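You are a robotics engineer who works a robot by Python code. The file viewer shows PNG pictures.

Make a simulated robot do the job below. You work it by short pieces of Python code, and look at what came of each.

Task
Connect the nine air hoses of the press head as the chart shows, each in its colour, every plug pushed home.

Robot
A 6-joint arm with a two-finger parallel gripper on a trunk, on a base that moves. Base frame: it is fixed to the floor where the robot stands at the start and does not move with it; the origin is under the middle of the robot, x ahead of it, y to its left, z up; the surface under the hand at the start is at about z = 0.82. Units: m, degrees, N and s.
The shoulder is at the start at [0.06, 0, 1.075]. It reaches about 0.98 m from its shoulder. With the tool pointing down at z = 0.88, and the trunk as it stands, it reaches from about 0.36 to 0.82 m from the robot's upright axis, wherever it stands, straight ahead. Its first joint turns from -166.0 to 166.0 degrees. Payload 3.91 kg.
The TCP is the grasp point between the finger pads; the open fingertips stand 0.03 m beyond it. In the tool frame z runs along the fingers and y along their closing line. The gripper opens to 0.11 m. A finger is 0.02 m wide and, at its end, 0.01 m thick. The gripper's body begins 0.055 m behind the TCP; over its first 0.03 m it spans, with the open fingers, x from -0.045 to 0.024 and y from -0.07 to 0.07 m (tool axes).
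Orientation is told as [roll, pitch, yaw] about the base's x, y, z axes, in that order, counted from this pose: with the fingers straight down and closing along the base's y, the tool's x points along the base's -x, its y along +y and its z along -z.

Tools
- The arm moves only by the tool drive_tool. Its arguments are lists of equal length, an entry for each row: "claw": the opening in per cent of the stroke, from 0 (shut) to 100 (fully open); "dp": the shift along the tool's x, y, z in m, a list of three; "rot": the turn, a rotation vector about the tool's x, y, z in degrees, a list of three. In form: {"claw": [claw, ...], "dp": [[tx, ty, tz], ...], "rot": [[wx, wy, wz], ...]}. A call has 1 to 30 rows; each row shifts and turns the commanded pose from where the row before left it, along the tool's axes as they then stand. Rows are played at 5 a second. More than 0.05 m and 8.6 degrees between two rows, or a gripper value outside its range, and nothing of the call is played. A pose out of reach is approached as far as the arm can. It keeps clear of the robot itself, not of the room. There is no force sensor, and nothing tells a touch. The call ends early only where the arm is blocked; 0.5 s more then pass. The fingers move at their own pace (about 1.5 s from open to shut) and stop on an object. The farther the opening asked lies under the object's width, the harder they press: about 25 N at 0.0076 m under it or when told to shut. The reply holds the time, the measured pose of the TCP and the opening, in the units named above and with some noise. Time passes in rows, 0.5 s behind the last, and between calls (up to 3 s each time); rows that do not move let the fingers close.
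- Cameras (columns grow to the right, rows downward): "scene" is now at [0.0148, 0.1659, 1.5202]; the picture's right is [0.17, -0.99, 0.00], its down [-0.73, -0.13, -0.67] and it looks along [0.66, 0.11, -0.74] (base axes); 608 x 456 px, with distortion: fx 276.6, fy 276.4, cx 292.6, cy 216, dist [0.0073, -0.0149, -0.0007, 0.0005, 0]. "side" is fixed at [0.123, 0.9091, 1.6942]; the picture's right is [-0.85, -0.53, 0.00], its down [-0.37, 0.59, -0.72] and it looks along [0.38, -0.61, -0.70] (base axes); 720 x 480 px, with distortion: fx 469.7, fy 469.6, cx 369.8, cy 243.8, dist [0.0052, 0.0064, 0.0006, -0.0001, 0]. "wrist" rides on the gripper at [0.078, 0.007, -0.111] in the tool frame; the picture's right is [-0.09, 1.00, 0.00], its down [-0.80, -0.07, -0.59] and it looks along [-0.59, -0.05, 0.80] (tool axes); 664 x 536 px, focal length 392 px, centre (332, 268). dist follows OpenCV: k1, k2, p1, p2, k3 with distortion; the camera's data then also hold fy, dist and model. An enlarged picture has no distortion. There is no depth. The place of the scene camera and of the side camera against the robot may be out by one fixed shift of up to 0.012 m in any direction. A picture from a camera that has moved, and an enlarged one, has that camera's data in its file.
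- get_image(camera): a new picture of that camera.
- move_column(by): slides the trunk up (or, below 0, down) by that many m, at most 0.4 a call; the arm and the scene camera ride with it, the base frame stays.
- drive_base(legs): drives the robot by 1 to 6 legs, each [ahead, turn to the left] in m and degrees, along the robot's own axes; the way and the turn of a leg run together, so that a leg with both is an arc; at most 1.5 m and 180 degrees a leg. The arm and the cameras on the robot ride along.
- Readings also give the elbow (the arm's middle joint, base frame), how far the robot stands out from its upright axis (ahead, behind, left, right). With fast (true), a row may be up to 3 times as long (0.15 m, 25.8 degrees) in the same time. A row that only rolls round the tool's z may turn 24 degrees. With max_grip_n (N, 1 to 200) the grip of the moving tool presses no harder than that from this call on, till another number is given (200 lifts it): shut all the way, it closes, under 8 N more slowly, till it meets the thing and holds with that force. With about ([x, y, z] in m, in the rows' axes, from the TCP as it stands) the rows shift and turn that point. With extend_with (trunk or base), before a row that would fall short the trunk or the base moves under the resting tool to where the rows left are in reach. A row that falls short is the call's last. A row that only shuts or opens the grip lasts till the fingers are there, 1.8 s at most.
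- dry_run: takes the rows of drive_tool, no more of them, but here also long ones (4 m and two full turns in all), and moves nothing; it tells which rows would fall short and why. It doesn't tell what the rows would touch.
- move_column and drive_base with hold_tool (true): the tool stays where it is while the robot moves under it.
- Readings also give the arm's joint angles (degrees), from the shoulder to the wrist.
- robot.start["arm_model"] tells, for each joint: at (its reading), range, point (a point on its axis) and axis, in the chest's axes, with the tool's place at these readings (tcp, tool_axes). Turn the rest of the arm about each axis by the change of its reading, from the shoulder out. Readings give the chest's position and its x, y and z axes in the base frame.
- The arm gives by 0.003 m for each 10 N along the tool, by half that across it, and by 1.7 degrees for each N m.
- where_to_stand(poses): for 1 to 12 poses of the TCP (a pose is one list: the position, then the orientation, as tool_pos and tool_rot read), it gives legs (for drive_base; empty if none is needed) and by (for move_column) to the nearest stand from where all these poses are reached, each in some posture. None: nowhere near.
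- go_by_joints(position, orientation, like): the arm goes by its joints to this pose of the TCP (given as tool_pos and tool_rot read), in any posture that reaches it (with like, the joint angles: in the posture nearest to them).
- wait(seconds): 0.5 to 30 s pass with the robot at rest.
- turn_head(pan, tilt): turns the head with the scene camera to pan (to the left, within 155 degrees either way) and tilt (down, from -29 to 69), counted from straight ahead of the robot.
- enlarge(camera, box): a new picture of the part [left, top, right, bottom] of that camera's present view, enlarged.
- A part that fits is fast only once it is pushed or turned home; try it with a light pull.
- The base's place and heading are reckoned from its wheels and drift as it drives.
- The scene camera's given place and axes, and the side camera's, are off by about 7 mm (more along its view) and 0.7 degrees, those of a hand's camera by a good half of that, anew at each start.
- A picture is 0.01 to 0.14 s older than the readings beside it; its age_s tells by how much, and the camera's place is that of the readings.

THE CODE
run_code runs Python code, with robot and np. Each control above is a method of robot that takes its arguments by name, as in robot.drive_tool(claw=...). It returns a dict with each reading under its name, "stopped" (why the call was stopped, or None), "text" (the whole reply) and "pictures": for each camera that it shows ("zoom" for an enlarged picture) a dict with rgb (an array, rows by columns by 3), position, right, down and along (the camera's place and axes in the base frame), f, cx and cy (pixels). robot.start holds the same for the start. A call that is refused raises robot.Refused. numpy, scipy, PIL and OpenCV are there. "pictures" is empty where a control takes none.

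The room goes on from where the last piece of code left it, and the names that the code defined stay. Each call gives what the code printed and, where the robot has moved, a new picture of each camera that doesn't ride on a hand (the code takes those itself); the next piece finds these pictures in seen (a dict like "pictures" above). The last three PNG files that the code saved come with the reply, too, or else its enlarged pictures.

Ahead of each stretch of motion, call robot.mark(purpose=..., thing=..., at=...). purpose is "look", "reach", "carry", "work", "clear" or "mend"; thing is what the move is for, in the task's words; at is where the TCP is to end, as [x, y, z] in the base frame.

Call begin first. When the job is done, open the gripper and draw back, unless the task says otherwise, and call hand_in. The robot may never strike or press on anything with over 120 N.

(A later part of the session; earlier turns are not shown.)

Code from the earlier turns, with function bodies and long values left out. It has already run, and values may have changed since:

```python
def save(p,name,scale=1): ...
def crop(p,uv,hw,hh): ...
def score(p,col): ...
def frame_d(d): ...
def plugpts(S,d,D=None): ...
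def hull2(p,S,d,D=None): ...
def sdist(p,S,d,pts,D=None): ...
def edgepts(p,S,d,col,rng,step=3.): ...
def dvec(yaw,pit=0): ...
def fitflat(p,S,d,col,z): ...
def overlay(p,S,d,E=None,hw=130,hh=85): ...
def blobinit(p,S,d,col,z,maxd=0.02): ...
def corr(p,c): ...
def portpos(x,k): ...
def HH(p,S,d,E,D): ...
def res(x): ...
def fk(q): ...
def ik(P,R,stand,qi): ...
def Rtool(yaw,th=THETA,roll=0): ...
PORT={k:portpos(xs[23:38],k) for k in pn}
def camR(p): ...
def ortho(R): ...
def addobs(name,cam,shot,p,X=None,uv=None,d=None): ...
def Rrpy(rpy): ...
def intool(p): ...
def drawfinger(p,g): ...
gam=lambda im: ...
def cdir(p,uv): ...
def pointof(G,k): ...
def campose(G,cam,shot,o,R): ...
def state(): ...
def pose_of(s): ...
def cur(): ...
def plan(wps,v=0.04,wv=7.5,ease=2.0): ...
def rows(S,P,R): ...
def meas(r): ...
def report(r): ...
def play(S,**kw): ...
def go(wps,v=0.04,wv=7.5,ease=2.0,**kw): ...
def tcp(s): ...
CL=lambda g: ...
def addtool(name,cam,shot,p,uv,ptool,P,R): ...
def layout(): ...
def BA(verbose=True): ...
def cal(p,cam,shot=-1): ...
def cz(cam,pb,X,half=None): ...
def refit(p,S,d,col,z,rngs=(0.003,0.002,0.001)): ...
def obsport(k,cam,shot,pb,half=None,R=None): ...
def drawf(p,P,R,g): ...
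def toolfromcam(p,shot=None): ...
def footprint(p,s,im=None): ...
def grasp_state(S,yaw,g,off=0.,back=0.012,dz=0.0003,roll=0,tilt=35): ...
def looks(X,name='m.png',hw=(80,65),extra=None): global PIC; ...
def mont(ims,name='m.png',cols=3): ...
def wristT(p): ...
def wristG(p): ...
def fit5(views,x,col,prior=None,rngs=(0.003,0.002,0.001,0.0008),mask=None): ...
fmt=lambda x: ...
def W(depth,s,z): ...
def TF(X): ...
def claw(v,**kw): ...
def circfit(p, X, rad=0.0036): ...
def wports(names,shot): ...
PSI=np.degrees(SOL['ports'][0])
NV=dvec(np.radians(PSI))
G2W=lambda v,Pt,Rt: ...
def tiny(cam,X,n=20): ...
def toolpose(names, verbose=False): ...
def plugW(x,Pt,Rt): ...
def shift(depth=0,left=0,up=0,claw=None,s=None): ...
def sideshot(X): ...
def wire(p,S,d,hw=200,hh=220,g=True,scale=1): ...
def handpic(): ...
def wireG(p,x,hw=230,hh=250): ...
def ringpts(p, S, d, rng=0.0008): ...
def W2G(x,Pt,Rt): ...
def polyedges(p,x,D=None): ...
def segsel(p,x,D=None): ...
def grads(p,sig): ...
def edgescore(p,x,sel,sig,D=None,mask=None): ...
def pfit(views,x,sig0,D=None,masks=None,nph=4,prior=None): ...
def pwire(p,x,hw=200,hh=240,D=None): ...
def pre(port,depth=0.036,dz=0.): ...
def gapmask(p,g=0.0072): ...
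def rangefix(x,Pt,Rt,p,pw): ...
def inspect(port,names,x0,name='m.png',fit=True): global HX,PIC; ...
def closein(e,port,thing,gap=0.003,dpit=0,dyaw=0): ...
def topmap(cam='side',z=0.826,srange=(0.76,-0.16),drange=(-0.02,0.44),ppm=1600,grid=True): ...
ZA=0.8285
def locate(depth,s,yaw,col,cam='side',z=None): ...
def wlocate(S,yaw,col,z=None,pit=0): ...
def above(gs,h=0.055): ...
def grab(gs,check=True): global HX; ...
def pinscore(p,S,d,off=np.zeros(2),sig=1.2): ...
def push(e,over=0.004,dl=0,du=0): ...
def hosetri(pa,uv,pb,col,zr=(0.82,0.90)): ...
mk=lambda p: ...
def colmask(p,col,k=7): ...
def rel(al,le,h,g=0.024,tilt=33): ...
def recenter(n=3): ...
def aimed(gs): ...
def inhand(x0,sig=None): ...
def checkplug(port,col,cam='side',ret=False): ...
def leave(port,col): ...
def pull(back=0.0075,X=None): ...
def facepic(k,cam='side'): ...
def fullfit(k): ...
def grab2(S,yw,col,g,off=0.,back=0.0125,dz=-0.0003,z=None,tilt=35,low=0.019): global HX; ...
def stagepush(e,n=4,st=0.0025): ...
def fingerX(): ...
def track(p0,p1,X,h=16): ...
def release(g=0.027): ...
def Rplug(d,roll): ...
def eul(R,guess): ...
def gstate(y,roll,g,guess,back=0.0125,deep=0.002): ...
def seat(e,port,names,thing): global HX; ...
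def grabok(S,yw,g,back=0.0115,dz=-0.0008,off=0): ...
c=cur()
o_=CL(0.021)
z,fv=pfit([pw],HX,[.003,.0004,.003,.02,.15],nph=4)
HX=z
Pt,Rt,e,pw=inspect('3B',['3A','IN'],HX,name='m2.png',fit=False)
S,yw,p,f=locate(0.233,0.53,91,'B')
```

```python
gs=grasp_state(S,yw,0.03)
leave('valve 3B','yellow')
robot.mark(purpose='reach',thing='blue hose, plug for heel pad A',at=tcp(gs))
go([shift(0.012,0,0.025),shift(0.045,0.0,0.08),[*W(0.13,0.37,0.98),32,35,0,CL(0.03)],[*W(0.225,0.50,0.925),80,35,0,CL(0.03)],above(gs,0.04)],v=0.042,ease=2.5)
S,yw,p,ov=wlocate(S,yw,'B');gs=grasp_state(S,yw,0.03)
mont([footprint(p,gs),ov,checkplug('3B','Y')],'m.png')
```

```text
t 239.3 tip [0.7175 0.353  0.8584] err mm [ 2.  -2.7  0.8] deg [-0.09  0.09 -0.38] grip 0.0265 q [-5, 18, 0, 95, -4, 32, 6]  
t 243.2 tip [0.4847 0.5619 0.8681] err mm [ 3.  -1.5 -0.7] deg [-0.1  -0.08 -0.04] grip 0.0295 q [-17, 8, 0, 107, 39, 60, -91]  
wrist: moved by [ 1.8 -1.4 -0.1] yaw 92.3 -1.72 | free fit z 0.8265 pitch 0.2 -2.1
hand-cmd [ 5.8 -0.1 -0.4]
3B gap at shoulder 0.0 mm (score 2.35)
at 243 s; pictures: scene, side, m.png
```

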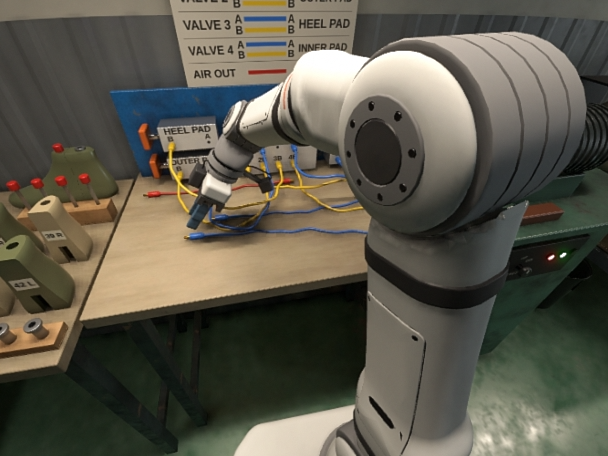

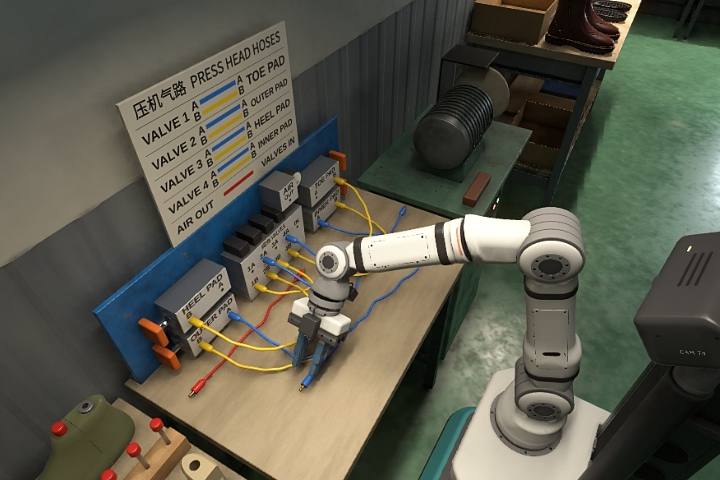

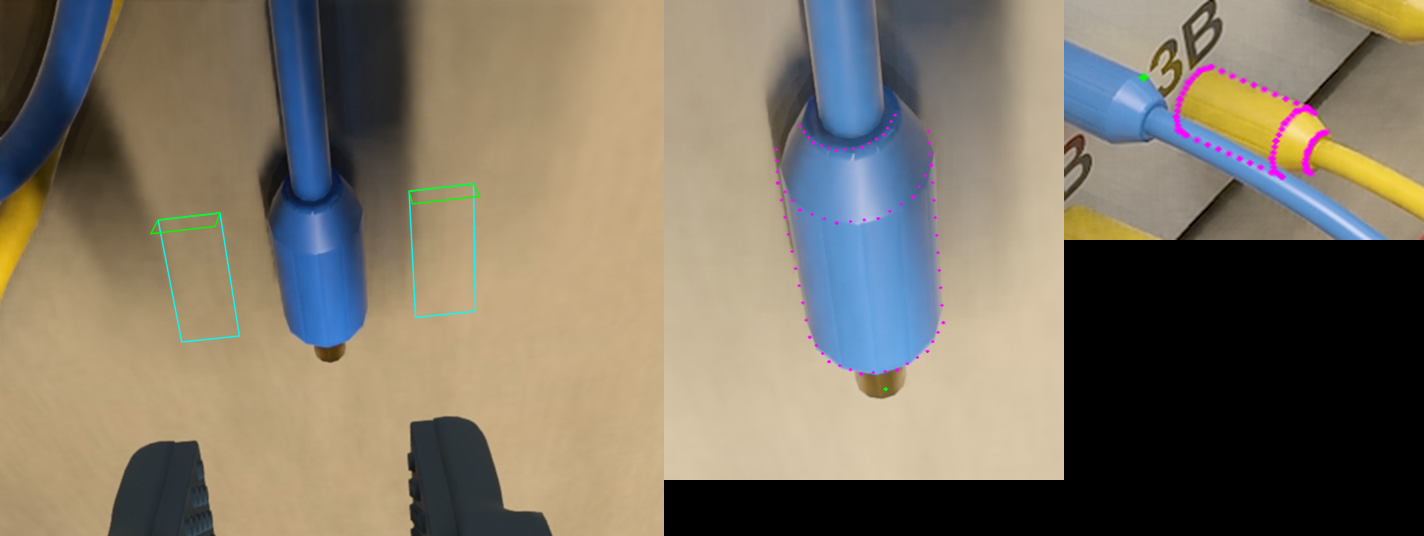

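```python
S2=S.copy();S2[0]-=0.002
yw=grab2(S2,yw,'B',0.03,back=0.012,dz=-0.0006)
pw=handpic();z,fv=pfit([pw],HX,[.003,.0004,.003,.02,.15],nph=4);print(fmt(z),fv)
```

```text
t 244.2 tip [0.4842 0.5607 0.8488] err mm [ 2.5 -1.3  2. ] deg [ 0.   -0.08 -0.1 ] grip 0.0295 q [-17, 9, 0, 109, 40, 58, -94]  
wrist: moved by [ 1.6 -1.1 -0.4] yaw 92.0 -1.84 | free fit z 0.8258 pitch 0.4 -2.22
hand-cmd [ 3.6 -0.5 -0.2]
t 245.4 tip [0.483  0.56   0.8269] err mm [ 3.3 -1.4  0.2] deg [-0.09 -0.17 -0.35] grip 0.0295 q [-17, 10, 0, 112, 42, 55, -97]  
t 246.4 tip [0.4827 0.5595 0.8259] err mm [ 3.  -1.9 -0.8] deg [-0.09 -0.17 -0.35] grip 0.0138 q [-17, 10, 0, 112, 42, 55, -97]  
in hand [12.   0.1  1.8  0.5 -0.5] -0.93
[13.  -0.1  1.4 -0.4 -0. ] -2.11357476878407
at 246 s; pictures: scene, side, m0.png
```

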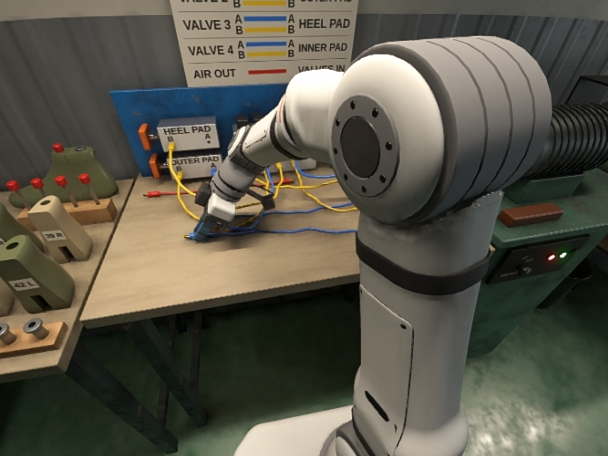

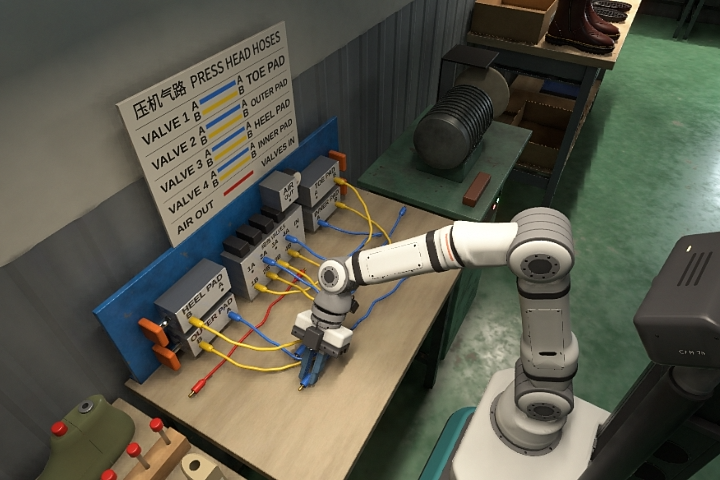

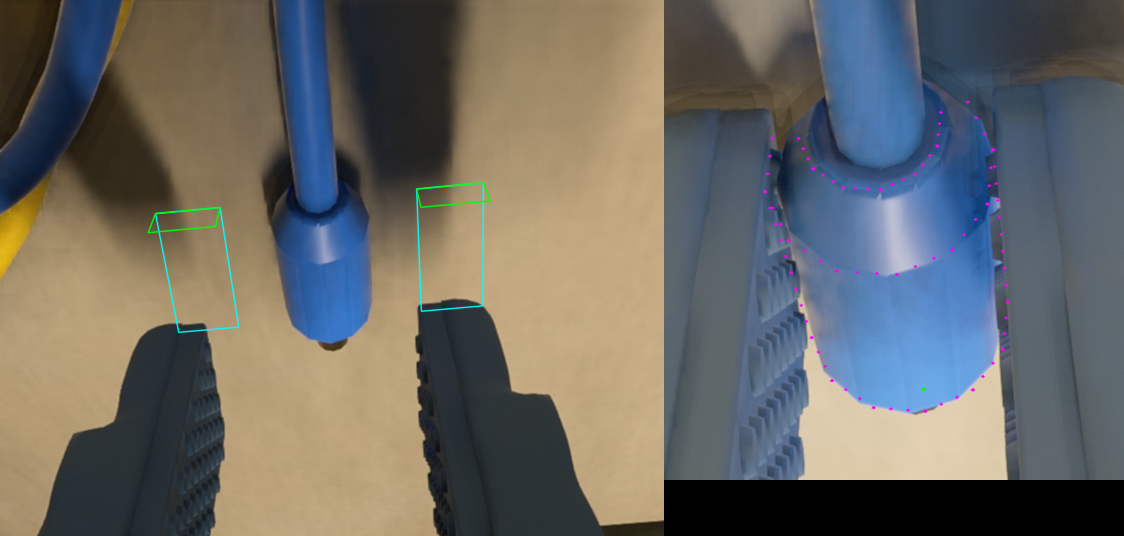

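```python
HX=z.copy();P='HA'
robot.mark(purpose='carry',thing='blue hose, plug for heel pad A',at=tcp(np.array(pre(P,0.037))))
c=cur()
go([shift(0.012,0.005,0.04),[*W(0.30,0.565,0.95),88,35,0,0],[*W(0.30,0.575,1.02),70,35,0,0],[*W(0.19,0.55,1.02),36,35,0,0],[*W(0.11,0.508,0.97),12,35,0,0],pre(P,0.072,0.003),pre(P,0.054,-0.001),pre(P,0.037,-0.001)],v=0.036,ease=2.5)
pw=handpic();z,fv=pfit([pw],HX,[.003,.0004,.003,.02,.15],nph=4);print(fmt(z),fv)
if fv<-1.6: HX=z
Pt,Rt,e,pw=inspect(P,['HA'],HX,fit=False)
save(topmap(),'top.png')
```

```text
t 250.9 tip [0.6807 0.5323 0.9386] err mm [ 1.5 -0.3  1.4] deg [ 0.16  0.01 -0.21] grip 0.0137 q [-25, 18, 0, 82, -18, 48, 31]  
[13.9 -0.2  1.1 -0.4 -0.1] -2.117570245814292
ports ['HA'] shift [0.2  0.22 0.82] cost 0.9
pin tip depth,left,up mm [ 7.  -1.5  0.7] shoulder [20.  -1.3  0.7] yaw,pitch [-0.8 -0.1] hand-cmd [-3.1 -1.   0.6]
at 251 s; pictures: scene, side, m.png, top.png
```

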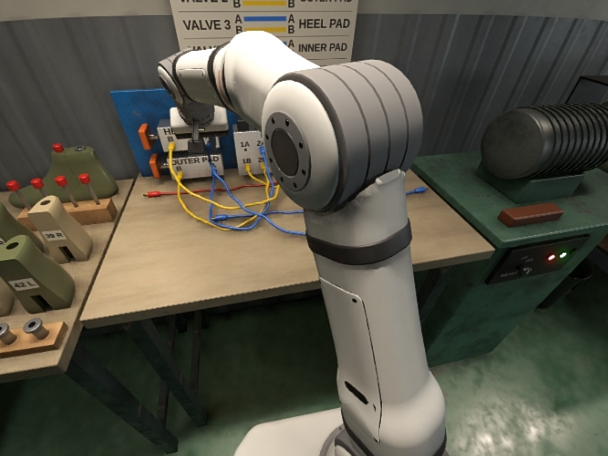

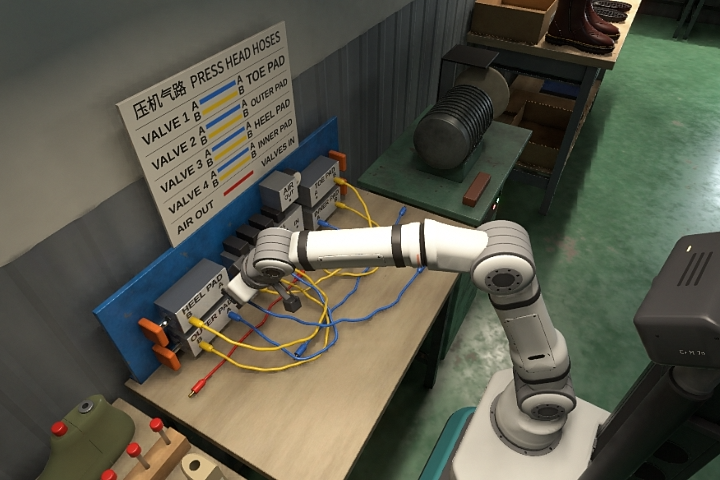

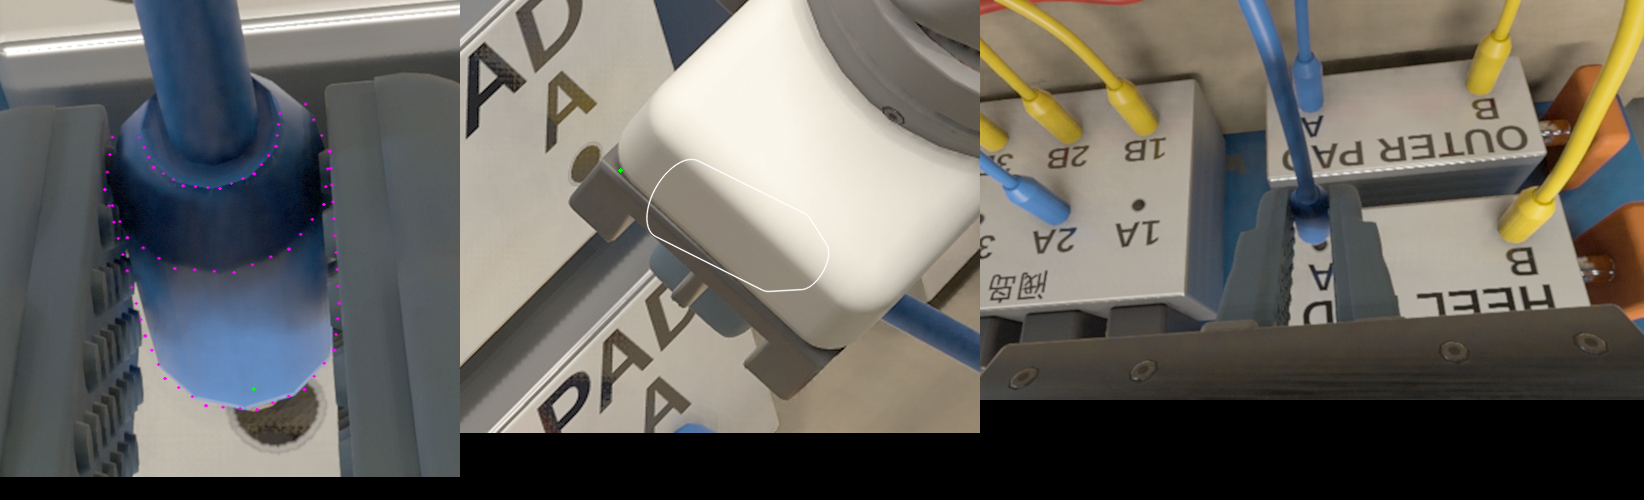

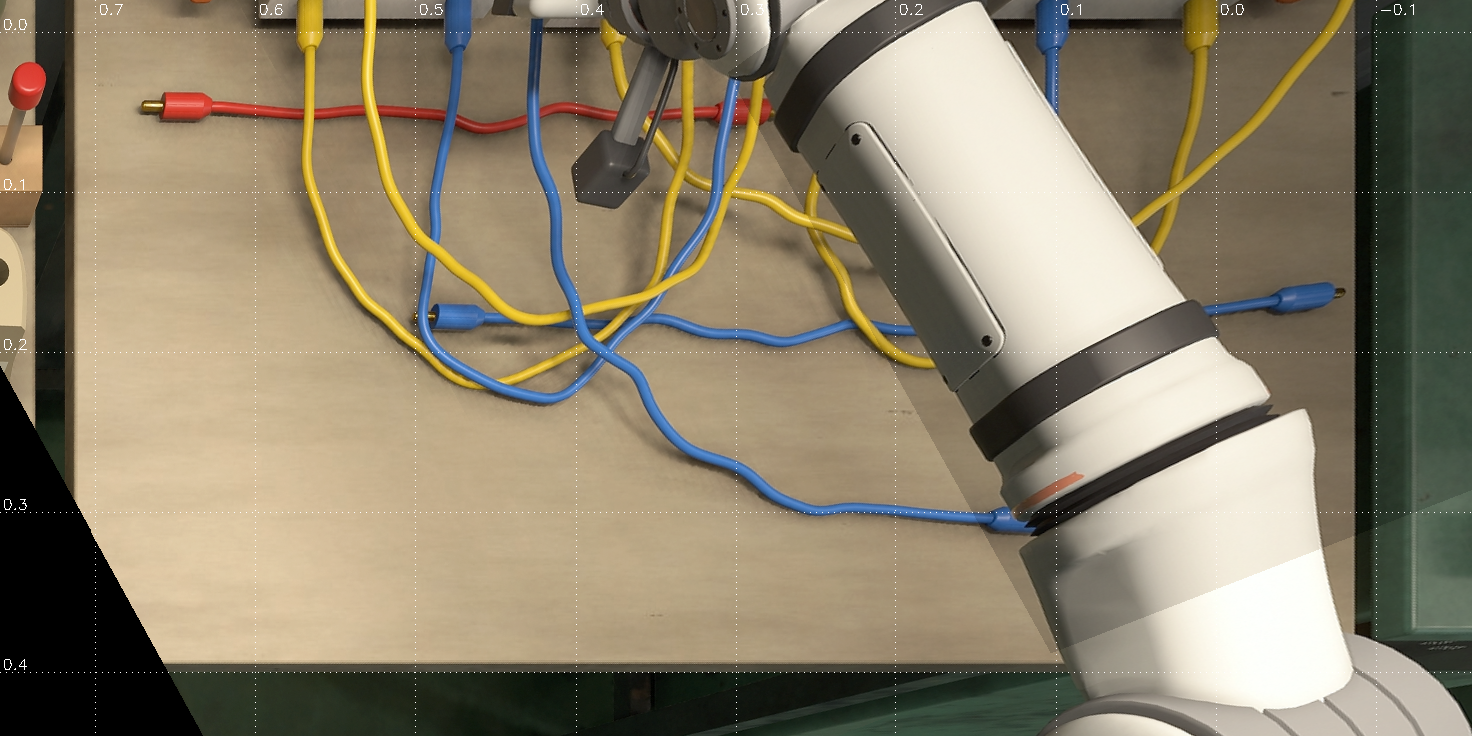

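```python
HX=np.r_[0.0128,-0.0001,0.0015,HX[3:]]
Pt,Rt,e,pw=inspect(P,['HA','1A'],HX,fit=False)
def wrange(k,o_,Rm):
    pb=robot.get_image(camera='wrist')['pictures']['wrist'];p=cz('wrist',pb,PORT[k]-0.012*NV,(55,45))
    y,fv=pfit([p],np.r_[PORT[k],np.radians(PSI),0,0],[.002,.002,.002,.03,.03],nph=2)
    print(k,np.round((TF(y[:3])-TF(PORT[k]))*1000,1),np.round(np.degrees(y[3:5])-[PSI,0],1),round(fv,2));return pwire(p,y)
ims=[wrange(k,None,None) for k in('HB','OB','OA','1B','2B','2A')];mont(ims,'w.png',3)
ok,e=seat(e,'HA',['HA','1A'],'blue plug into heel pad A');print(ok,e)
```

```text
ports ['HA', '1A'] shift [-1.22  0.21  1.47] cost 3.4
pin tip depth,left,up mm [ 9.5 -1.4  1.7] shoulder [22.5 -1.2  1.7] yaw,pitch [-0.8 -0.1] hand-cmd [-1.7 -1.   1.2]
HB [-2.1 -0.2 -1.7] [0.7 0.3] -2.11
OB [-2.  -0.2 -1.5] [ 0.3 -1.1] -2.09
OA [-1.7 -0.3 -1.5] [-0.5 -0.2] -2.11
1B [-1.8 -0.6 -2.1] [ 0.6 -0.4] -2.17
2B [-1.1 -0.4 -1.5] [-1.2 -1.8] -1.91
2A [-2.3 -0.9 -2.2] [-0.3  0.5] -1.96
t 251.9 tip [0.6854 0.5333 0.9374] err mm [ 0.8 -1.   1.8] deg [ 0.08  0.   -0.27] grip 0.0137 q [-25, 19, 0, 81, -17, 49, 31]  
ports ['HA', '1A'] shift [-0.   -0.65 -0.2 ] cost 0.6
pin tip depth,left,up mm [ 4.8 -0.   0.4] shoulder [17.8  0.1  0.4] yaw,pitch [-0.7 -0.1] hand-cmd [-0.8 -1.1  1.6]
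t 253.6 tip [0.7014 0.535  0.9367] err mm [-6.9 -0.8  2. ] deg [-0.33  1.28 -0.19] grip 0.0134 q [-24, 22, 0, 76, -16, 51, 29]  
ports ['1A'] shift [-0.39 -0.7  -0.1 ] cost 0.9
pin tip depth,left,up mm [-11.5  -0.4   0.3] shoulder [ 1.5 -0.2  0.6] yaw,pitch [-0.7 -1.3] hand-cmd [ 7.2 -1.5  2.5]
t 254.1 tip [0.7015 0.535  0.9366] err mm [-1.3 -0.5  1.6] deg [-0.1   0.29 -0.28] grip 0.0134 q [-24, 22, 0, 77, -17, 50, 30]  
True [-0.0115 -0.0004  0.0003]
at 254 s; pictures: scene, side, w.png, m1.png, m2.png
```

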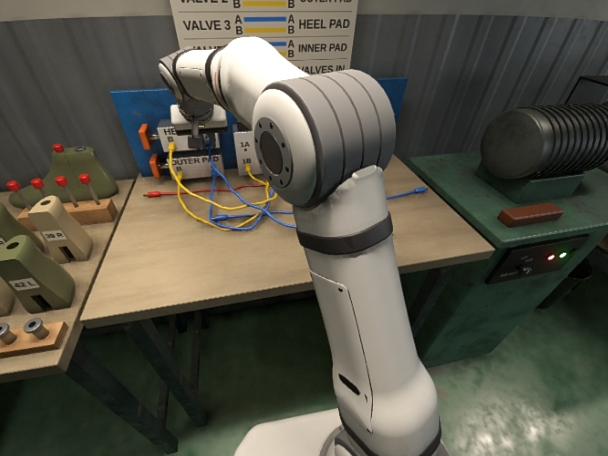

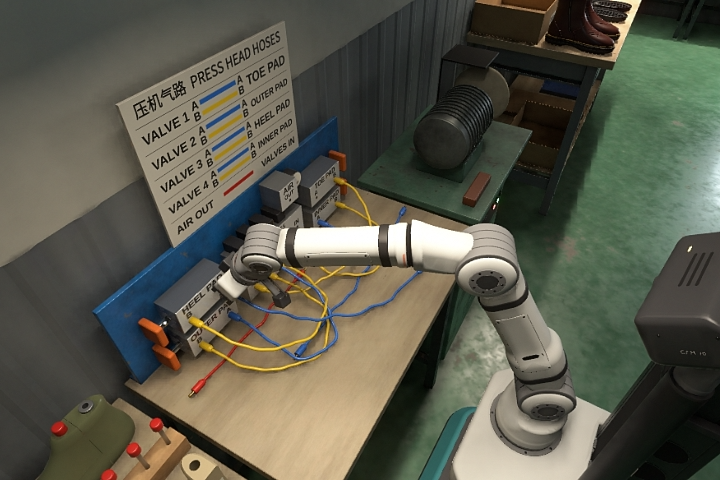

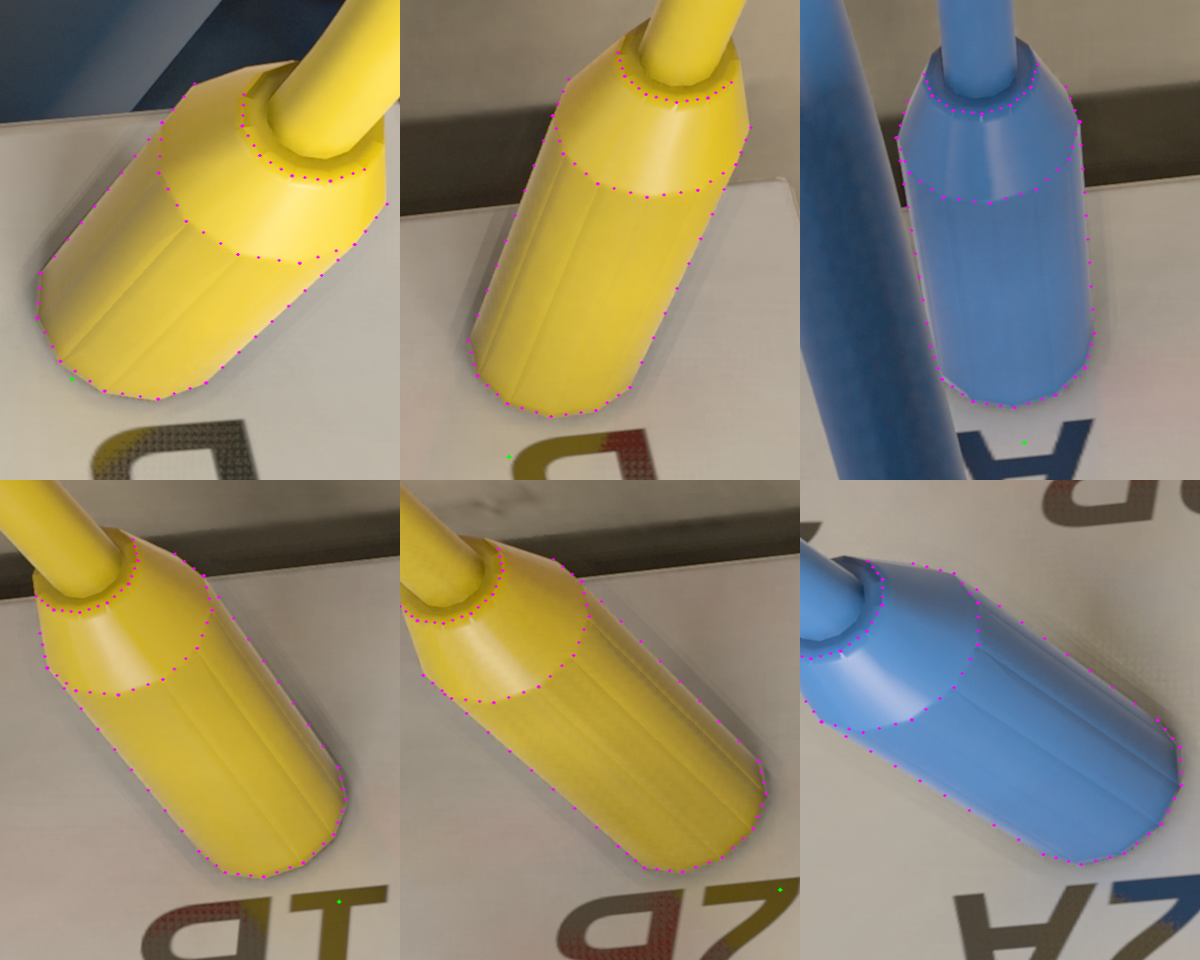

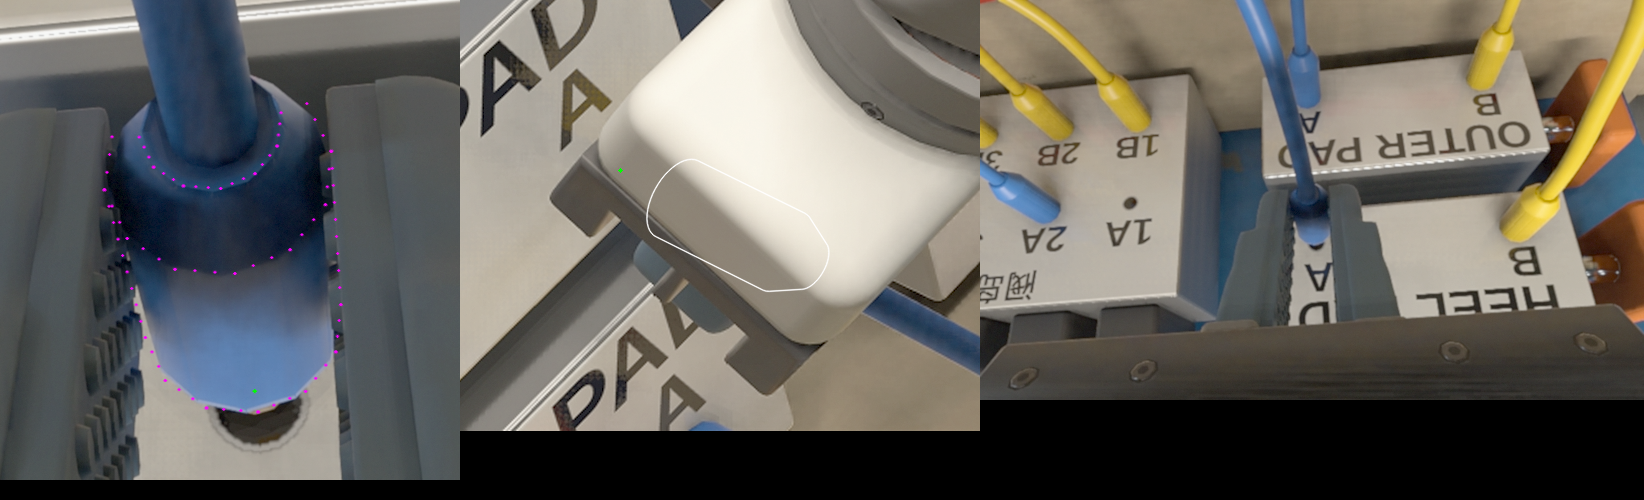

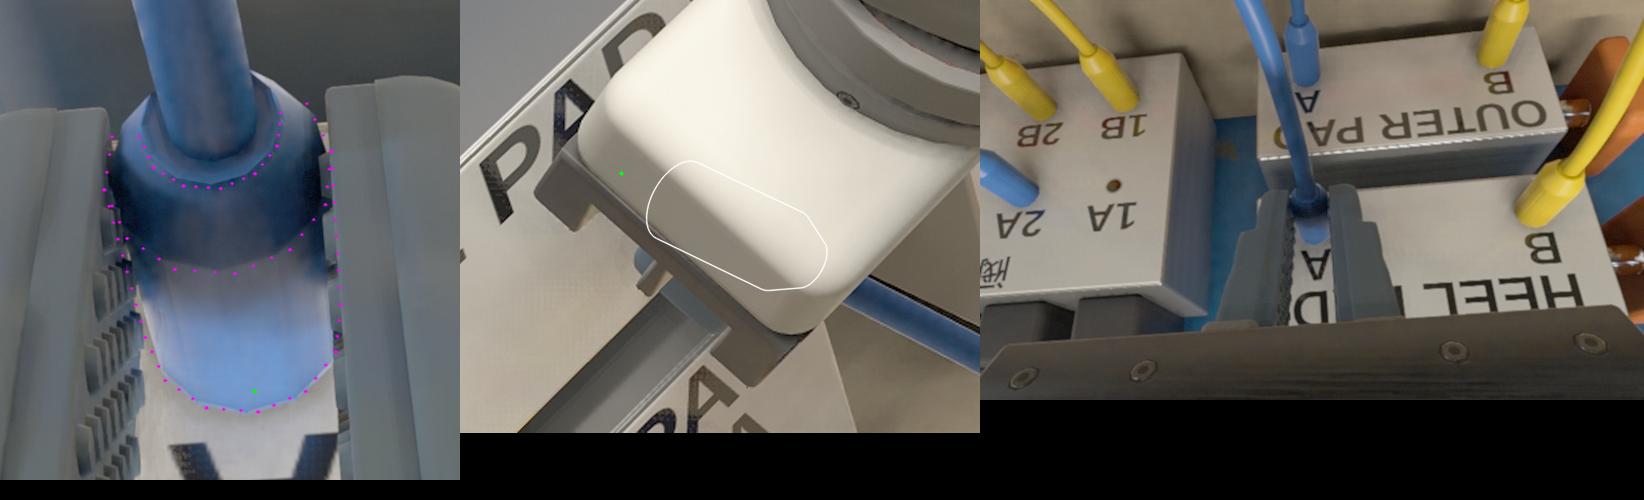

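```python
leave('heel pad A','blue')
est=W(0.303,0.118,ZA);gs=grasp_state(est,-92,0.04)
robot.mark(purpose='reach',thing='blue hose, plug for valve 3A',at=tcp(gs))
go([shift(0.012,0,0.025),shift(0.055,-0.01,0.06),[*W(0.17,0.36,0.99),-28,35,0,CL(0.034)],[*W(0.28,0.19,0.93),-76,35,0,CL(0.04)],above(gs,0.05)],v=0.042,ease=2.5)
pb=robot.get_image(camera='wrist')['pictures']['wrist']
mont([pb['rgb'],checkplug('HA','B')],'m.png');save(topmap(),'top.png')
```

```text
t 255.1 tip [0.7041 0.5351 0.9361] err mm [ 1.1 -0.3  0.9] deg [-0.23 -0.31 -0.3 ] grip 0.0275 q [-24, 22, 0, 77, -17, 49, 30]  
t 259.2 tip [0.4384 0.1566 0.8795] err mm [ 0.9 -1.3  0.7] deg [-0.  -0.  -0.1] grip 0.0404 q [1, -2, 0, 117, -37, 72, 107]  
HA gap at shoulder -0.2 mm (score 2.88)
at 259 s; pictures: scene, side, m.png, top.png
```

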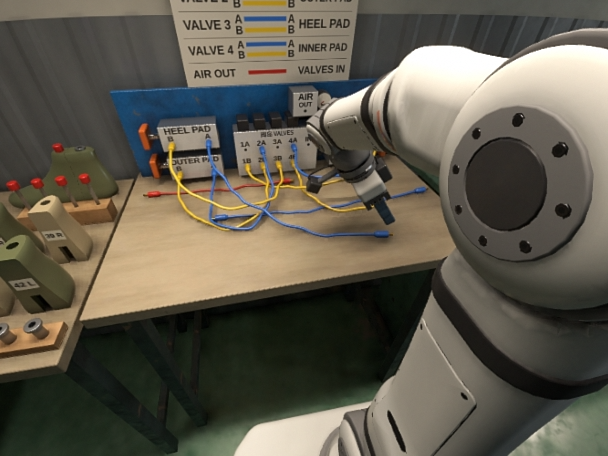

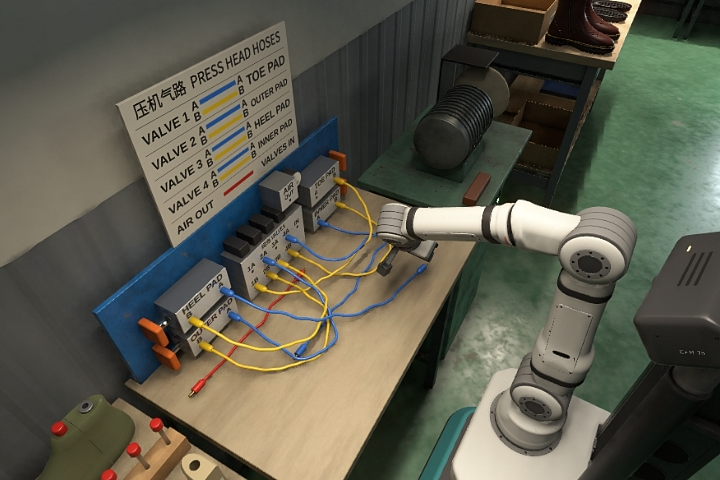

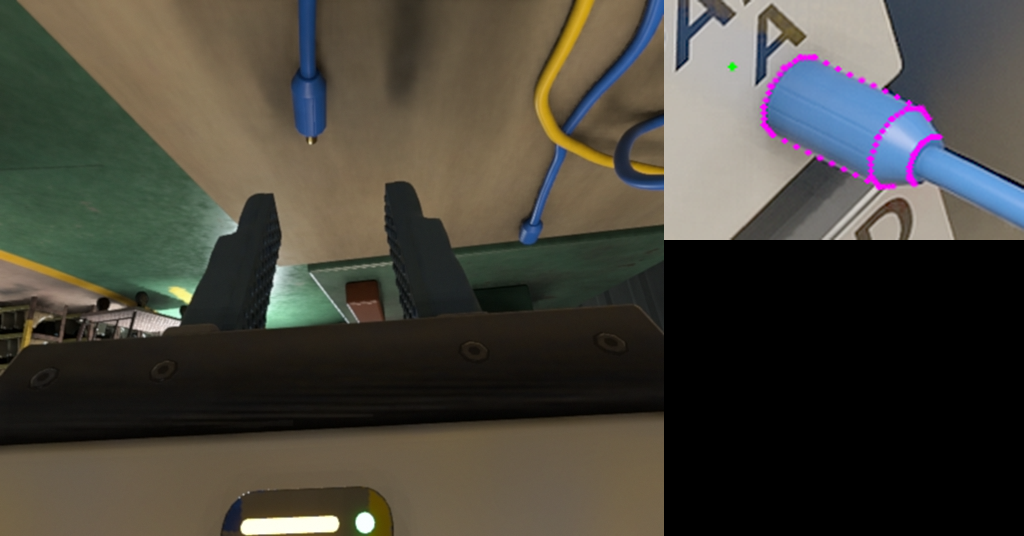

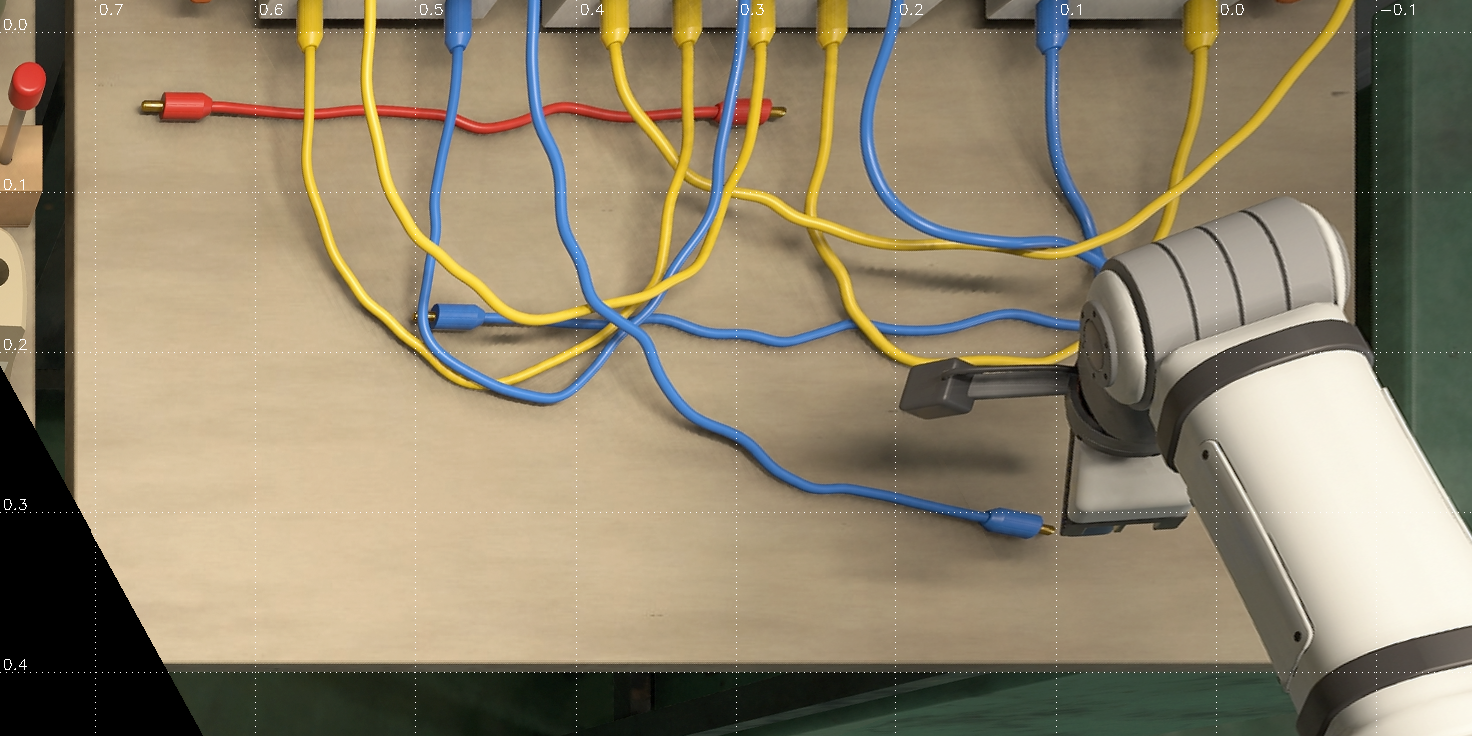

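```python
S,yw,p,f=locate(0.308,0.127,-98,'B')
S,yw,p,ov=wlocate(S,yw,'B')
yw=grab2(S,yw,'B',0.036,back=0.0115,dz=-0.0004)
pw=handpic();z,fv=pfit([pw],HX,[.003,.0004,.003,.02,.15],nph=4);print(fmt(z),fv)
```

```text
located [0.3097 0.1176 0.8285] -96.9
wrist: moved by [ 0.1 -0.  -0.6] yaw -97.7 -1.92 | free fit z 0.8255 pitch 0.8 -1.82
hand-cmd [ 1.2 -1.   0.8]
t 260.5 tip [0.4324 0.1555 0.8478] err mm [ 0.5 -1.   1.3] deg [ 0.02  0.16 -0.28] grip 0.0365 q [1, 0, 0, 119, -37, 71, 114]  
wrist: moved by [ 0.4  1.  -0.1] yaw -98.0 -1.79 | free fit z 0.8261 pitch 0.4 -2.05
hand-cmd [ 0.8 -0.3  0.7]
t 261.5 tip [0.4331 0.1581 0.8261] err mm [ 1.5  0.4 -0.6] deg [ 0.02  0.16 -0.03] grip 0.0365 q [1, 2, 0, 121, -38, 68, 117]  
t 262.5 tip [0.4332 0.1581 0.8258] err mm [ 1.6  0.4 -0.9] deg [ 0.02  0.16 -0.03] grip 0.0137 q [1, 2, 0, 121, -38, 68, 117]  
in hand [12.4  0.2  0.6  0.5 -1.1] -0.94
[13.8 -0.   0.1 -0.2 -0.5] -2.0429872528074546
at 263 s; pictures: scene, side, m0.png
```

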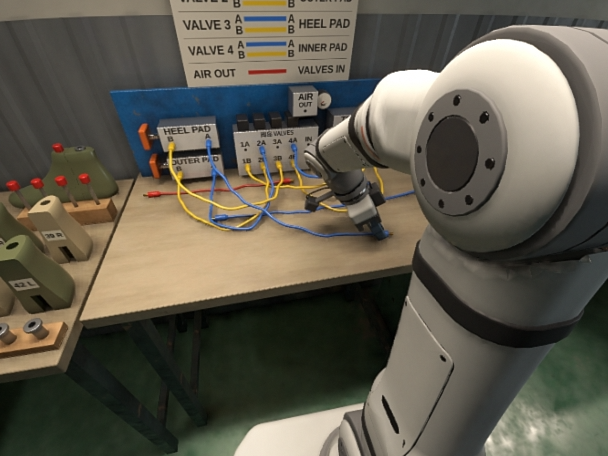

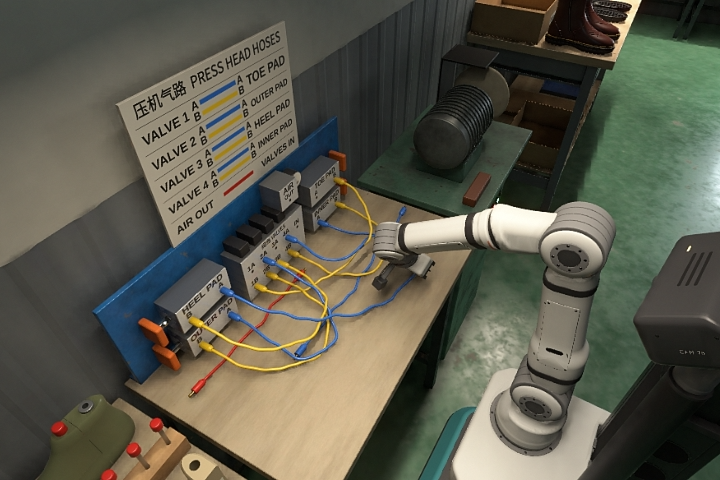

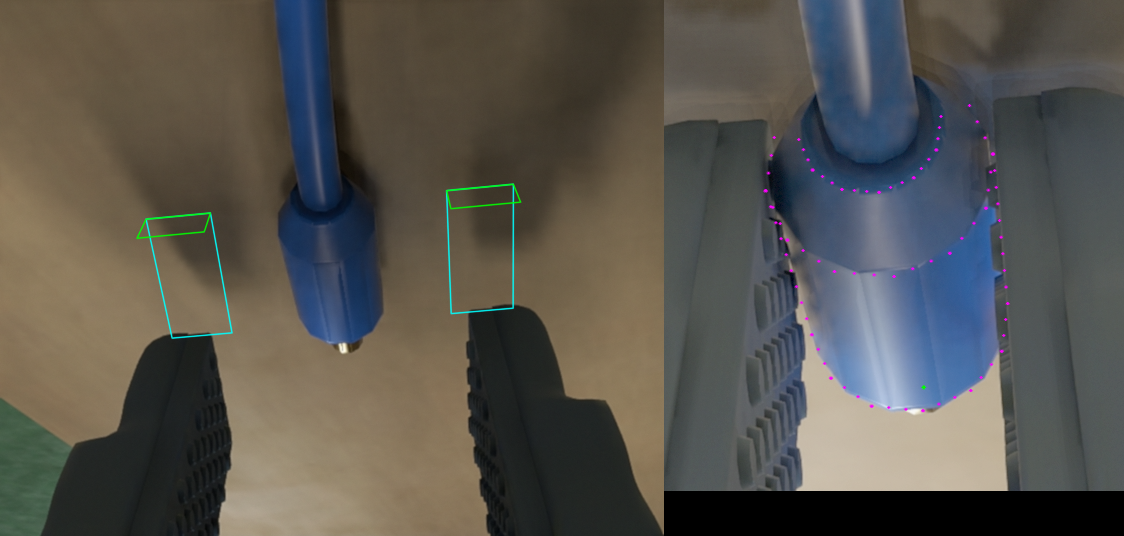

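```python
HX=(z+HX)/2;P='3A'
robot.mark(purpose='carry',thing='blue hose, plug for valve 3A',at=tcp(np.array(pre(P,0.037))))
c=cur()
go([shift(-0.004,0.005,0.04),[*W(0.26,0.17,0.95),-70,35,0,0],[*W(0.16,0.255,0.99),-24,35,0,0],pre(P,0.08,0.038),pre(P,0.053,0.008),pre(P,0.037,-0.001)],v=0.034,ease=2.5)
pw=handpic();z,fv=pfit([pw],HX,[.003,.0004,.003,.02,.15],nph=4);print(fmt(z),fv)
if fv<-1.6: HX=(z+HX)/2
Pt,Rt,e,pw=inspect(P,['3A','1A','IN'],HX,fit=False)
```

```text
t 266.9 tip [0.6922 0.3517 0.9068] err mm [ 1.6 -1.8 -0.7] deg [-0.23 -0.22  0.1 ] grip 0.0137 q [-5, 13, 0, 94, -3, 38, 5]  
[12.8  0.1  0.4  0.  -0.3] -2.061336197985457
ports ['3A', '1A', 'IN'] shift [-1.54  0.47 -0.31] cost 2.8
pin tip depth,left,up mm [ 9.2 -1.6 -0.6] shoulder [22.2 -1.7 -0.5] yaw,pitch [ 0.2 -0.3] hand-cmd [-1.8 -1.8  0. ]
at 267 s; pictures: scene, side, m.png
```

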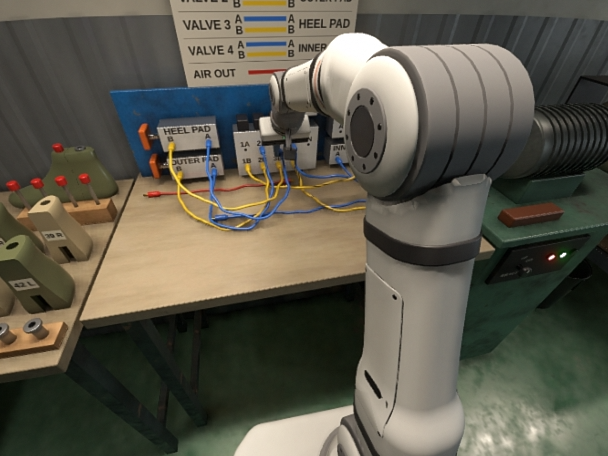

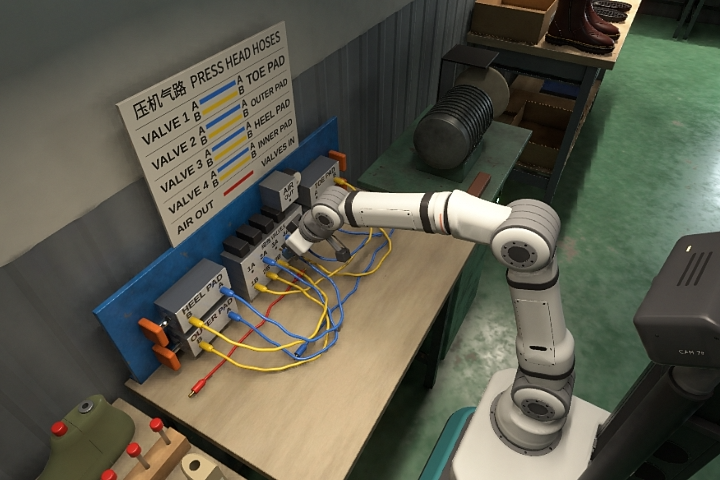

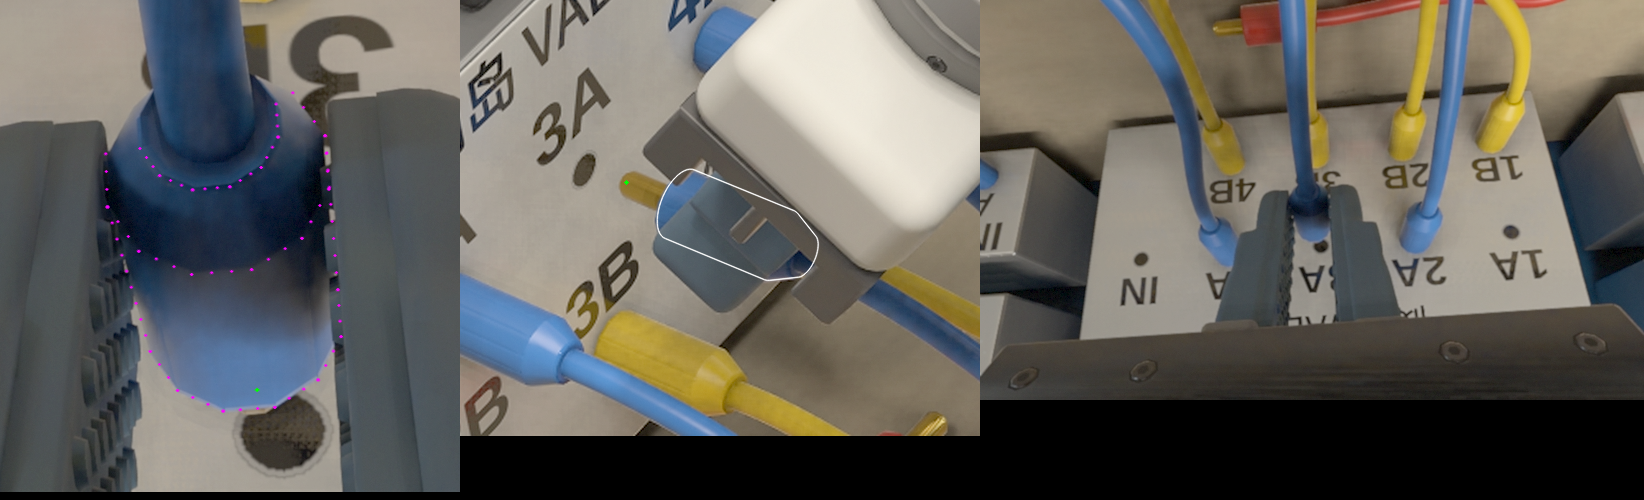

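```python
ok,e=seat(e,'3A',['3A','1A','IN'],'blue plug into valve 3A');print(ok,e)
save(topmap(),'top.png')
```

```text
t 267.6 tip [0.698  0.3552 0.9084] err mm [ 2.4 -0.2  0.3] deg [-0.32 -0.12 -0.05] grip 0.0137 q [-6, 14, 0, 93, -4, 38, 6]  
ports ['3A', '1A', 'IN'] shift [-0.27  0.99  0.59] cost 2.6
pin tip depth,left,up mm [4.6 1.4 0.8] shoulder [17.6  1.3  0.9] yaw,pitch [ 0.1 -0.4] hand-cmd [-1.2 -0.5  0.8]
t 269.3 tip [0.7145 0.3552 0.9081] err mm [-4.9 -0.4  1.1] deg [-0.22  0.89  0.16] grip 0.0136 q [-5, 17, 0, 88, -3, 41, 4]  
ports ['1A', 'IN'] shift [-0.64 -0.21  0.82] cost 1.3
pin tip depth,left,up mm [-12.6   0.1   0.2] shoulder [0.4 0.  0.5] yaw,pitch [ 0.2 -1.5] hand-cmd [ 5.6 -0.4  1.5]
t 270.0 tip [0.7143 0.3553 0.9077] err mm [ 0.7 -0.   0.6] deg [-0.18  0.29  0.16] grip 0.0136 q [-5, 16, 0, 89, -3, 40, 4]  
True [-0.0126  0.0001  0.0002]
at 270 s; pictures: scene, side, m1.png, m2.png, top.png
```

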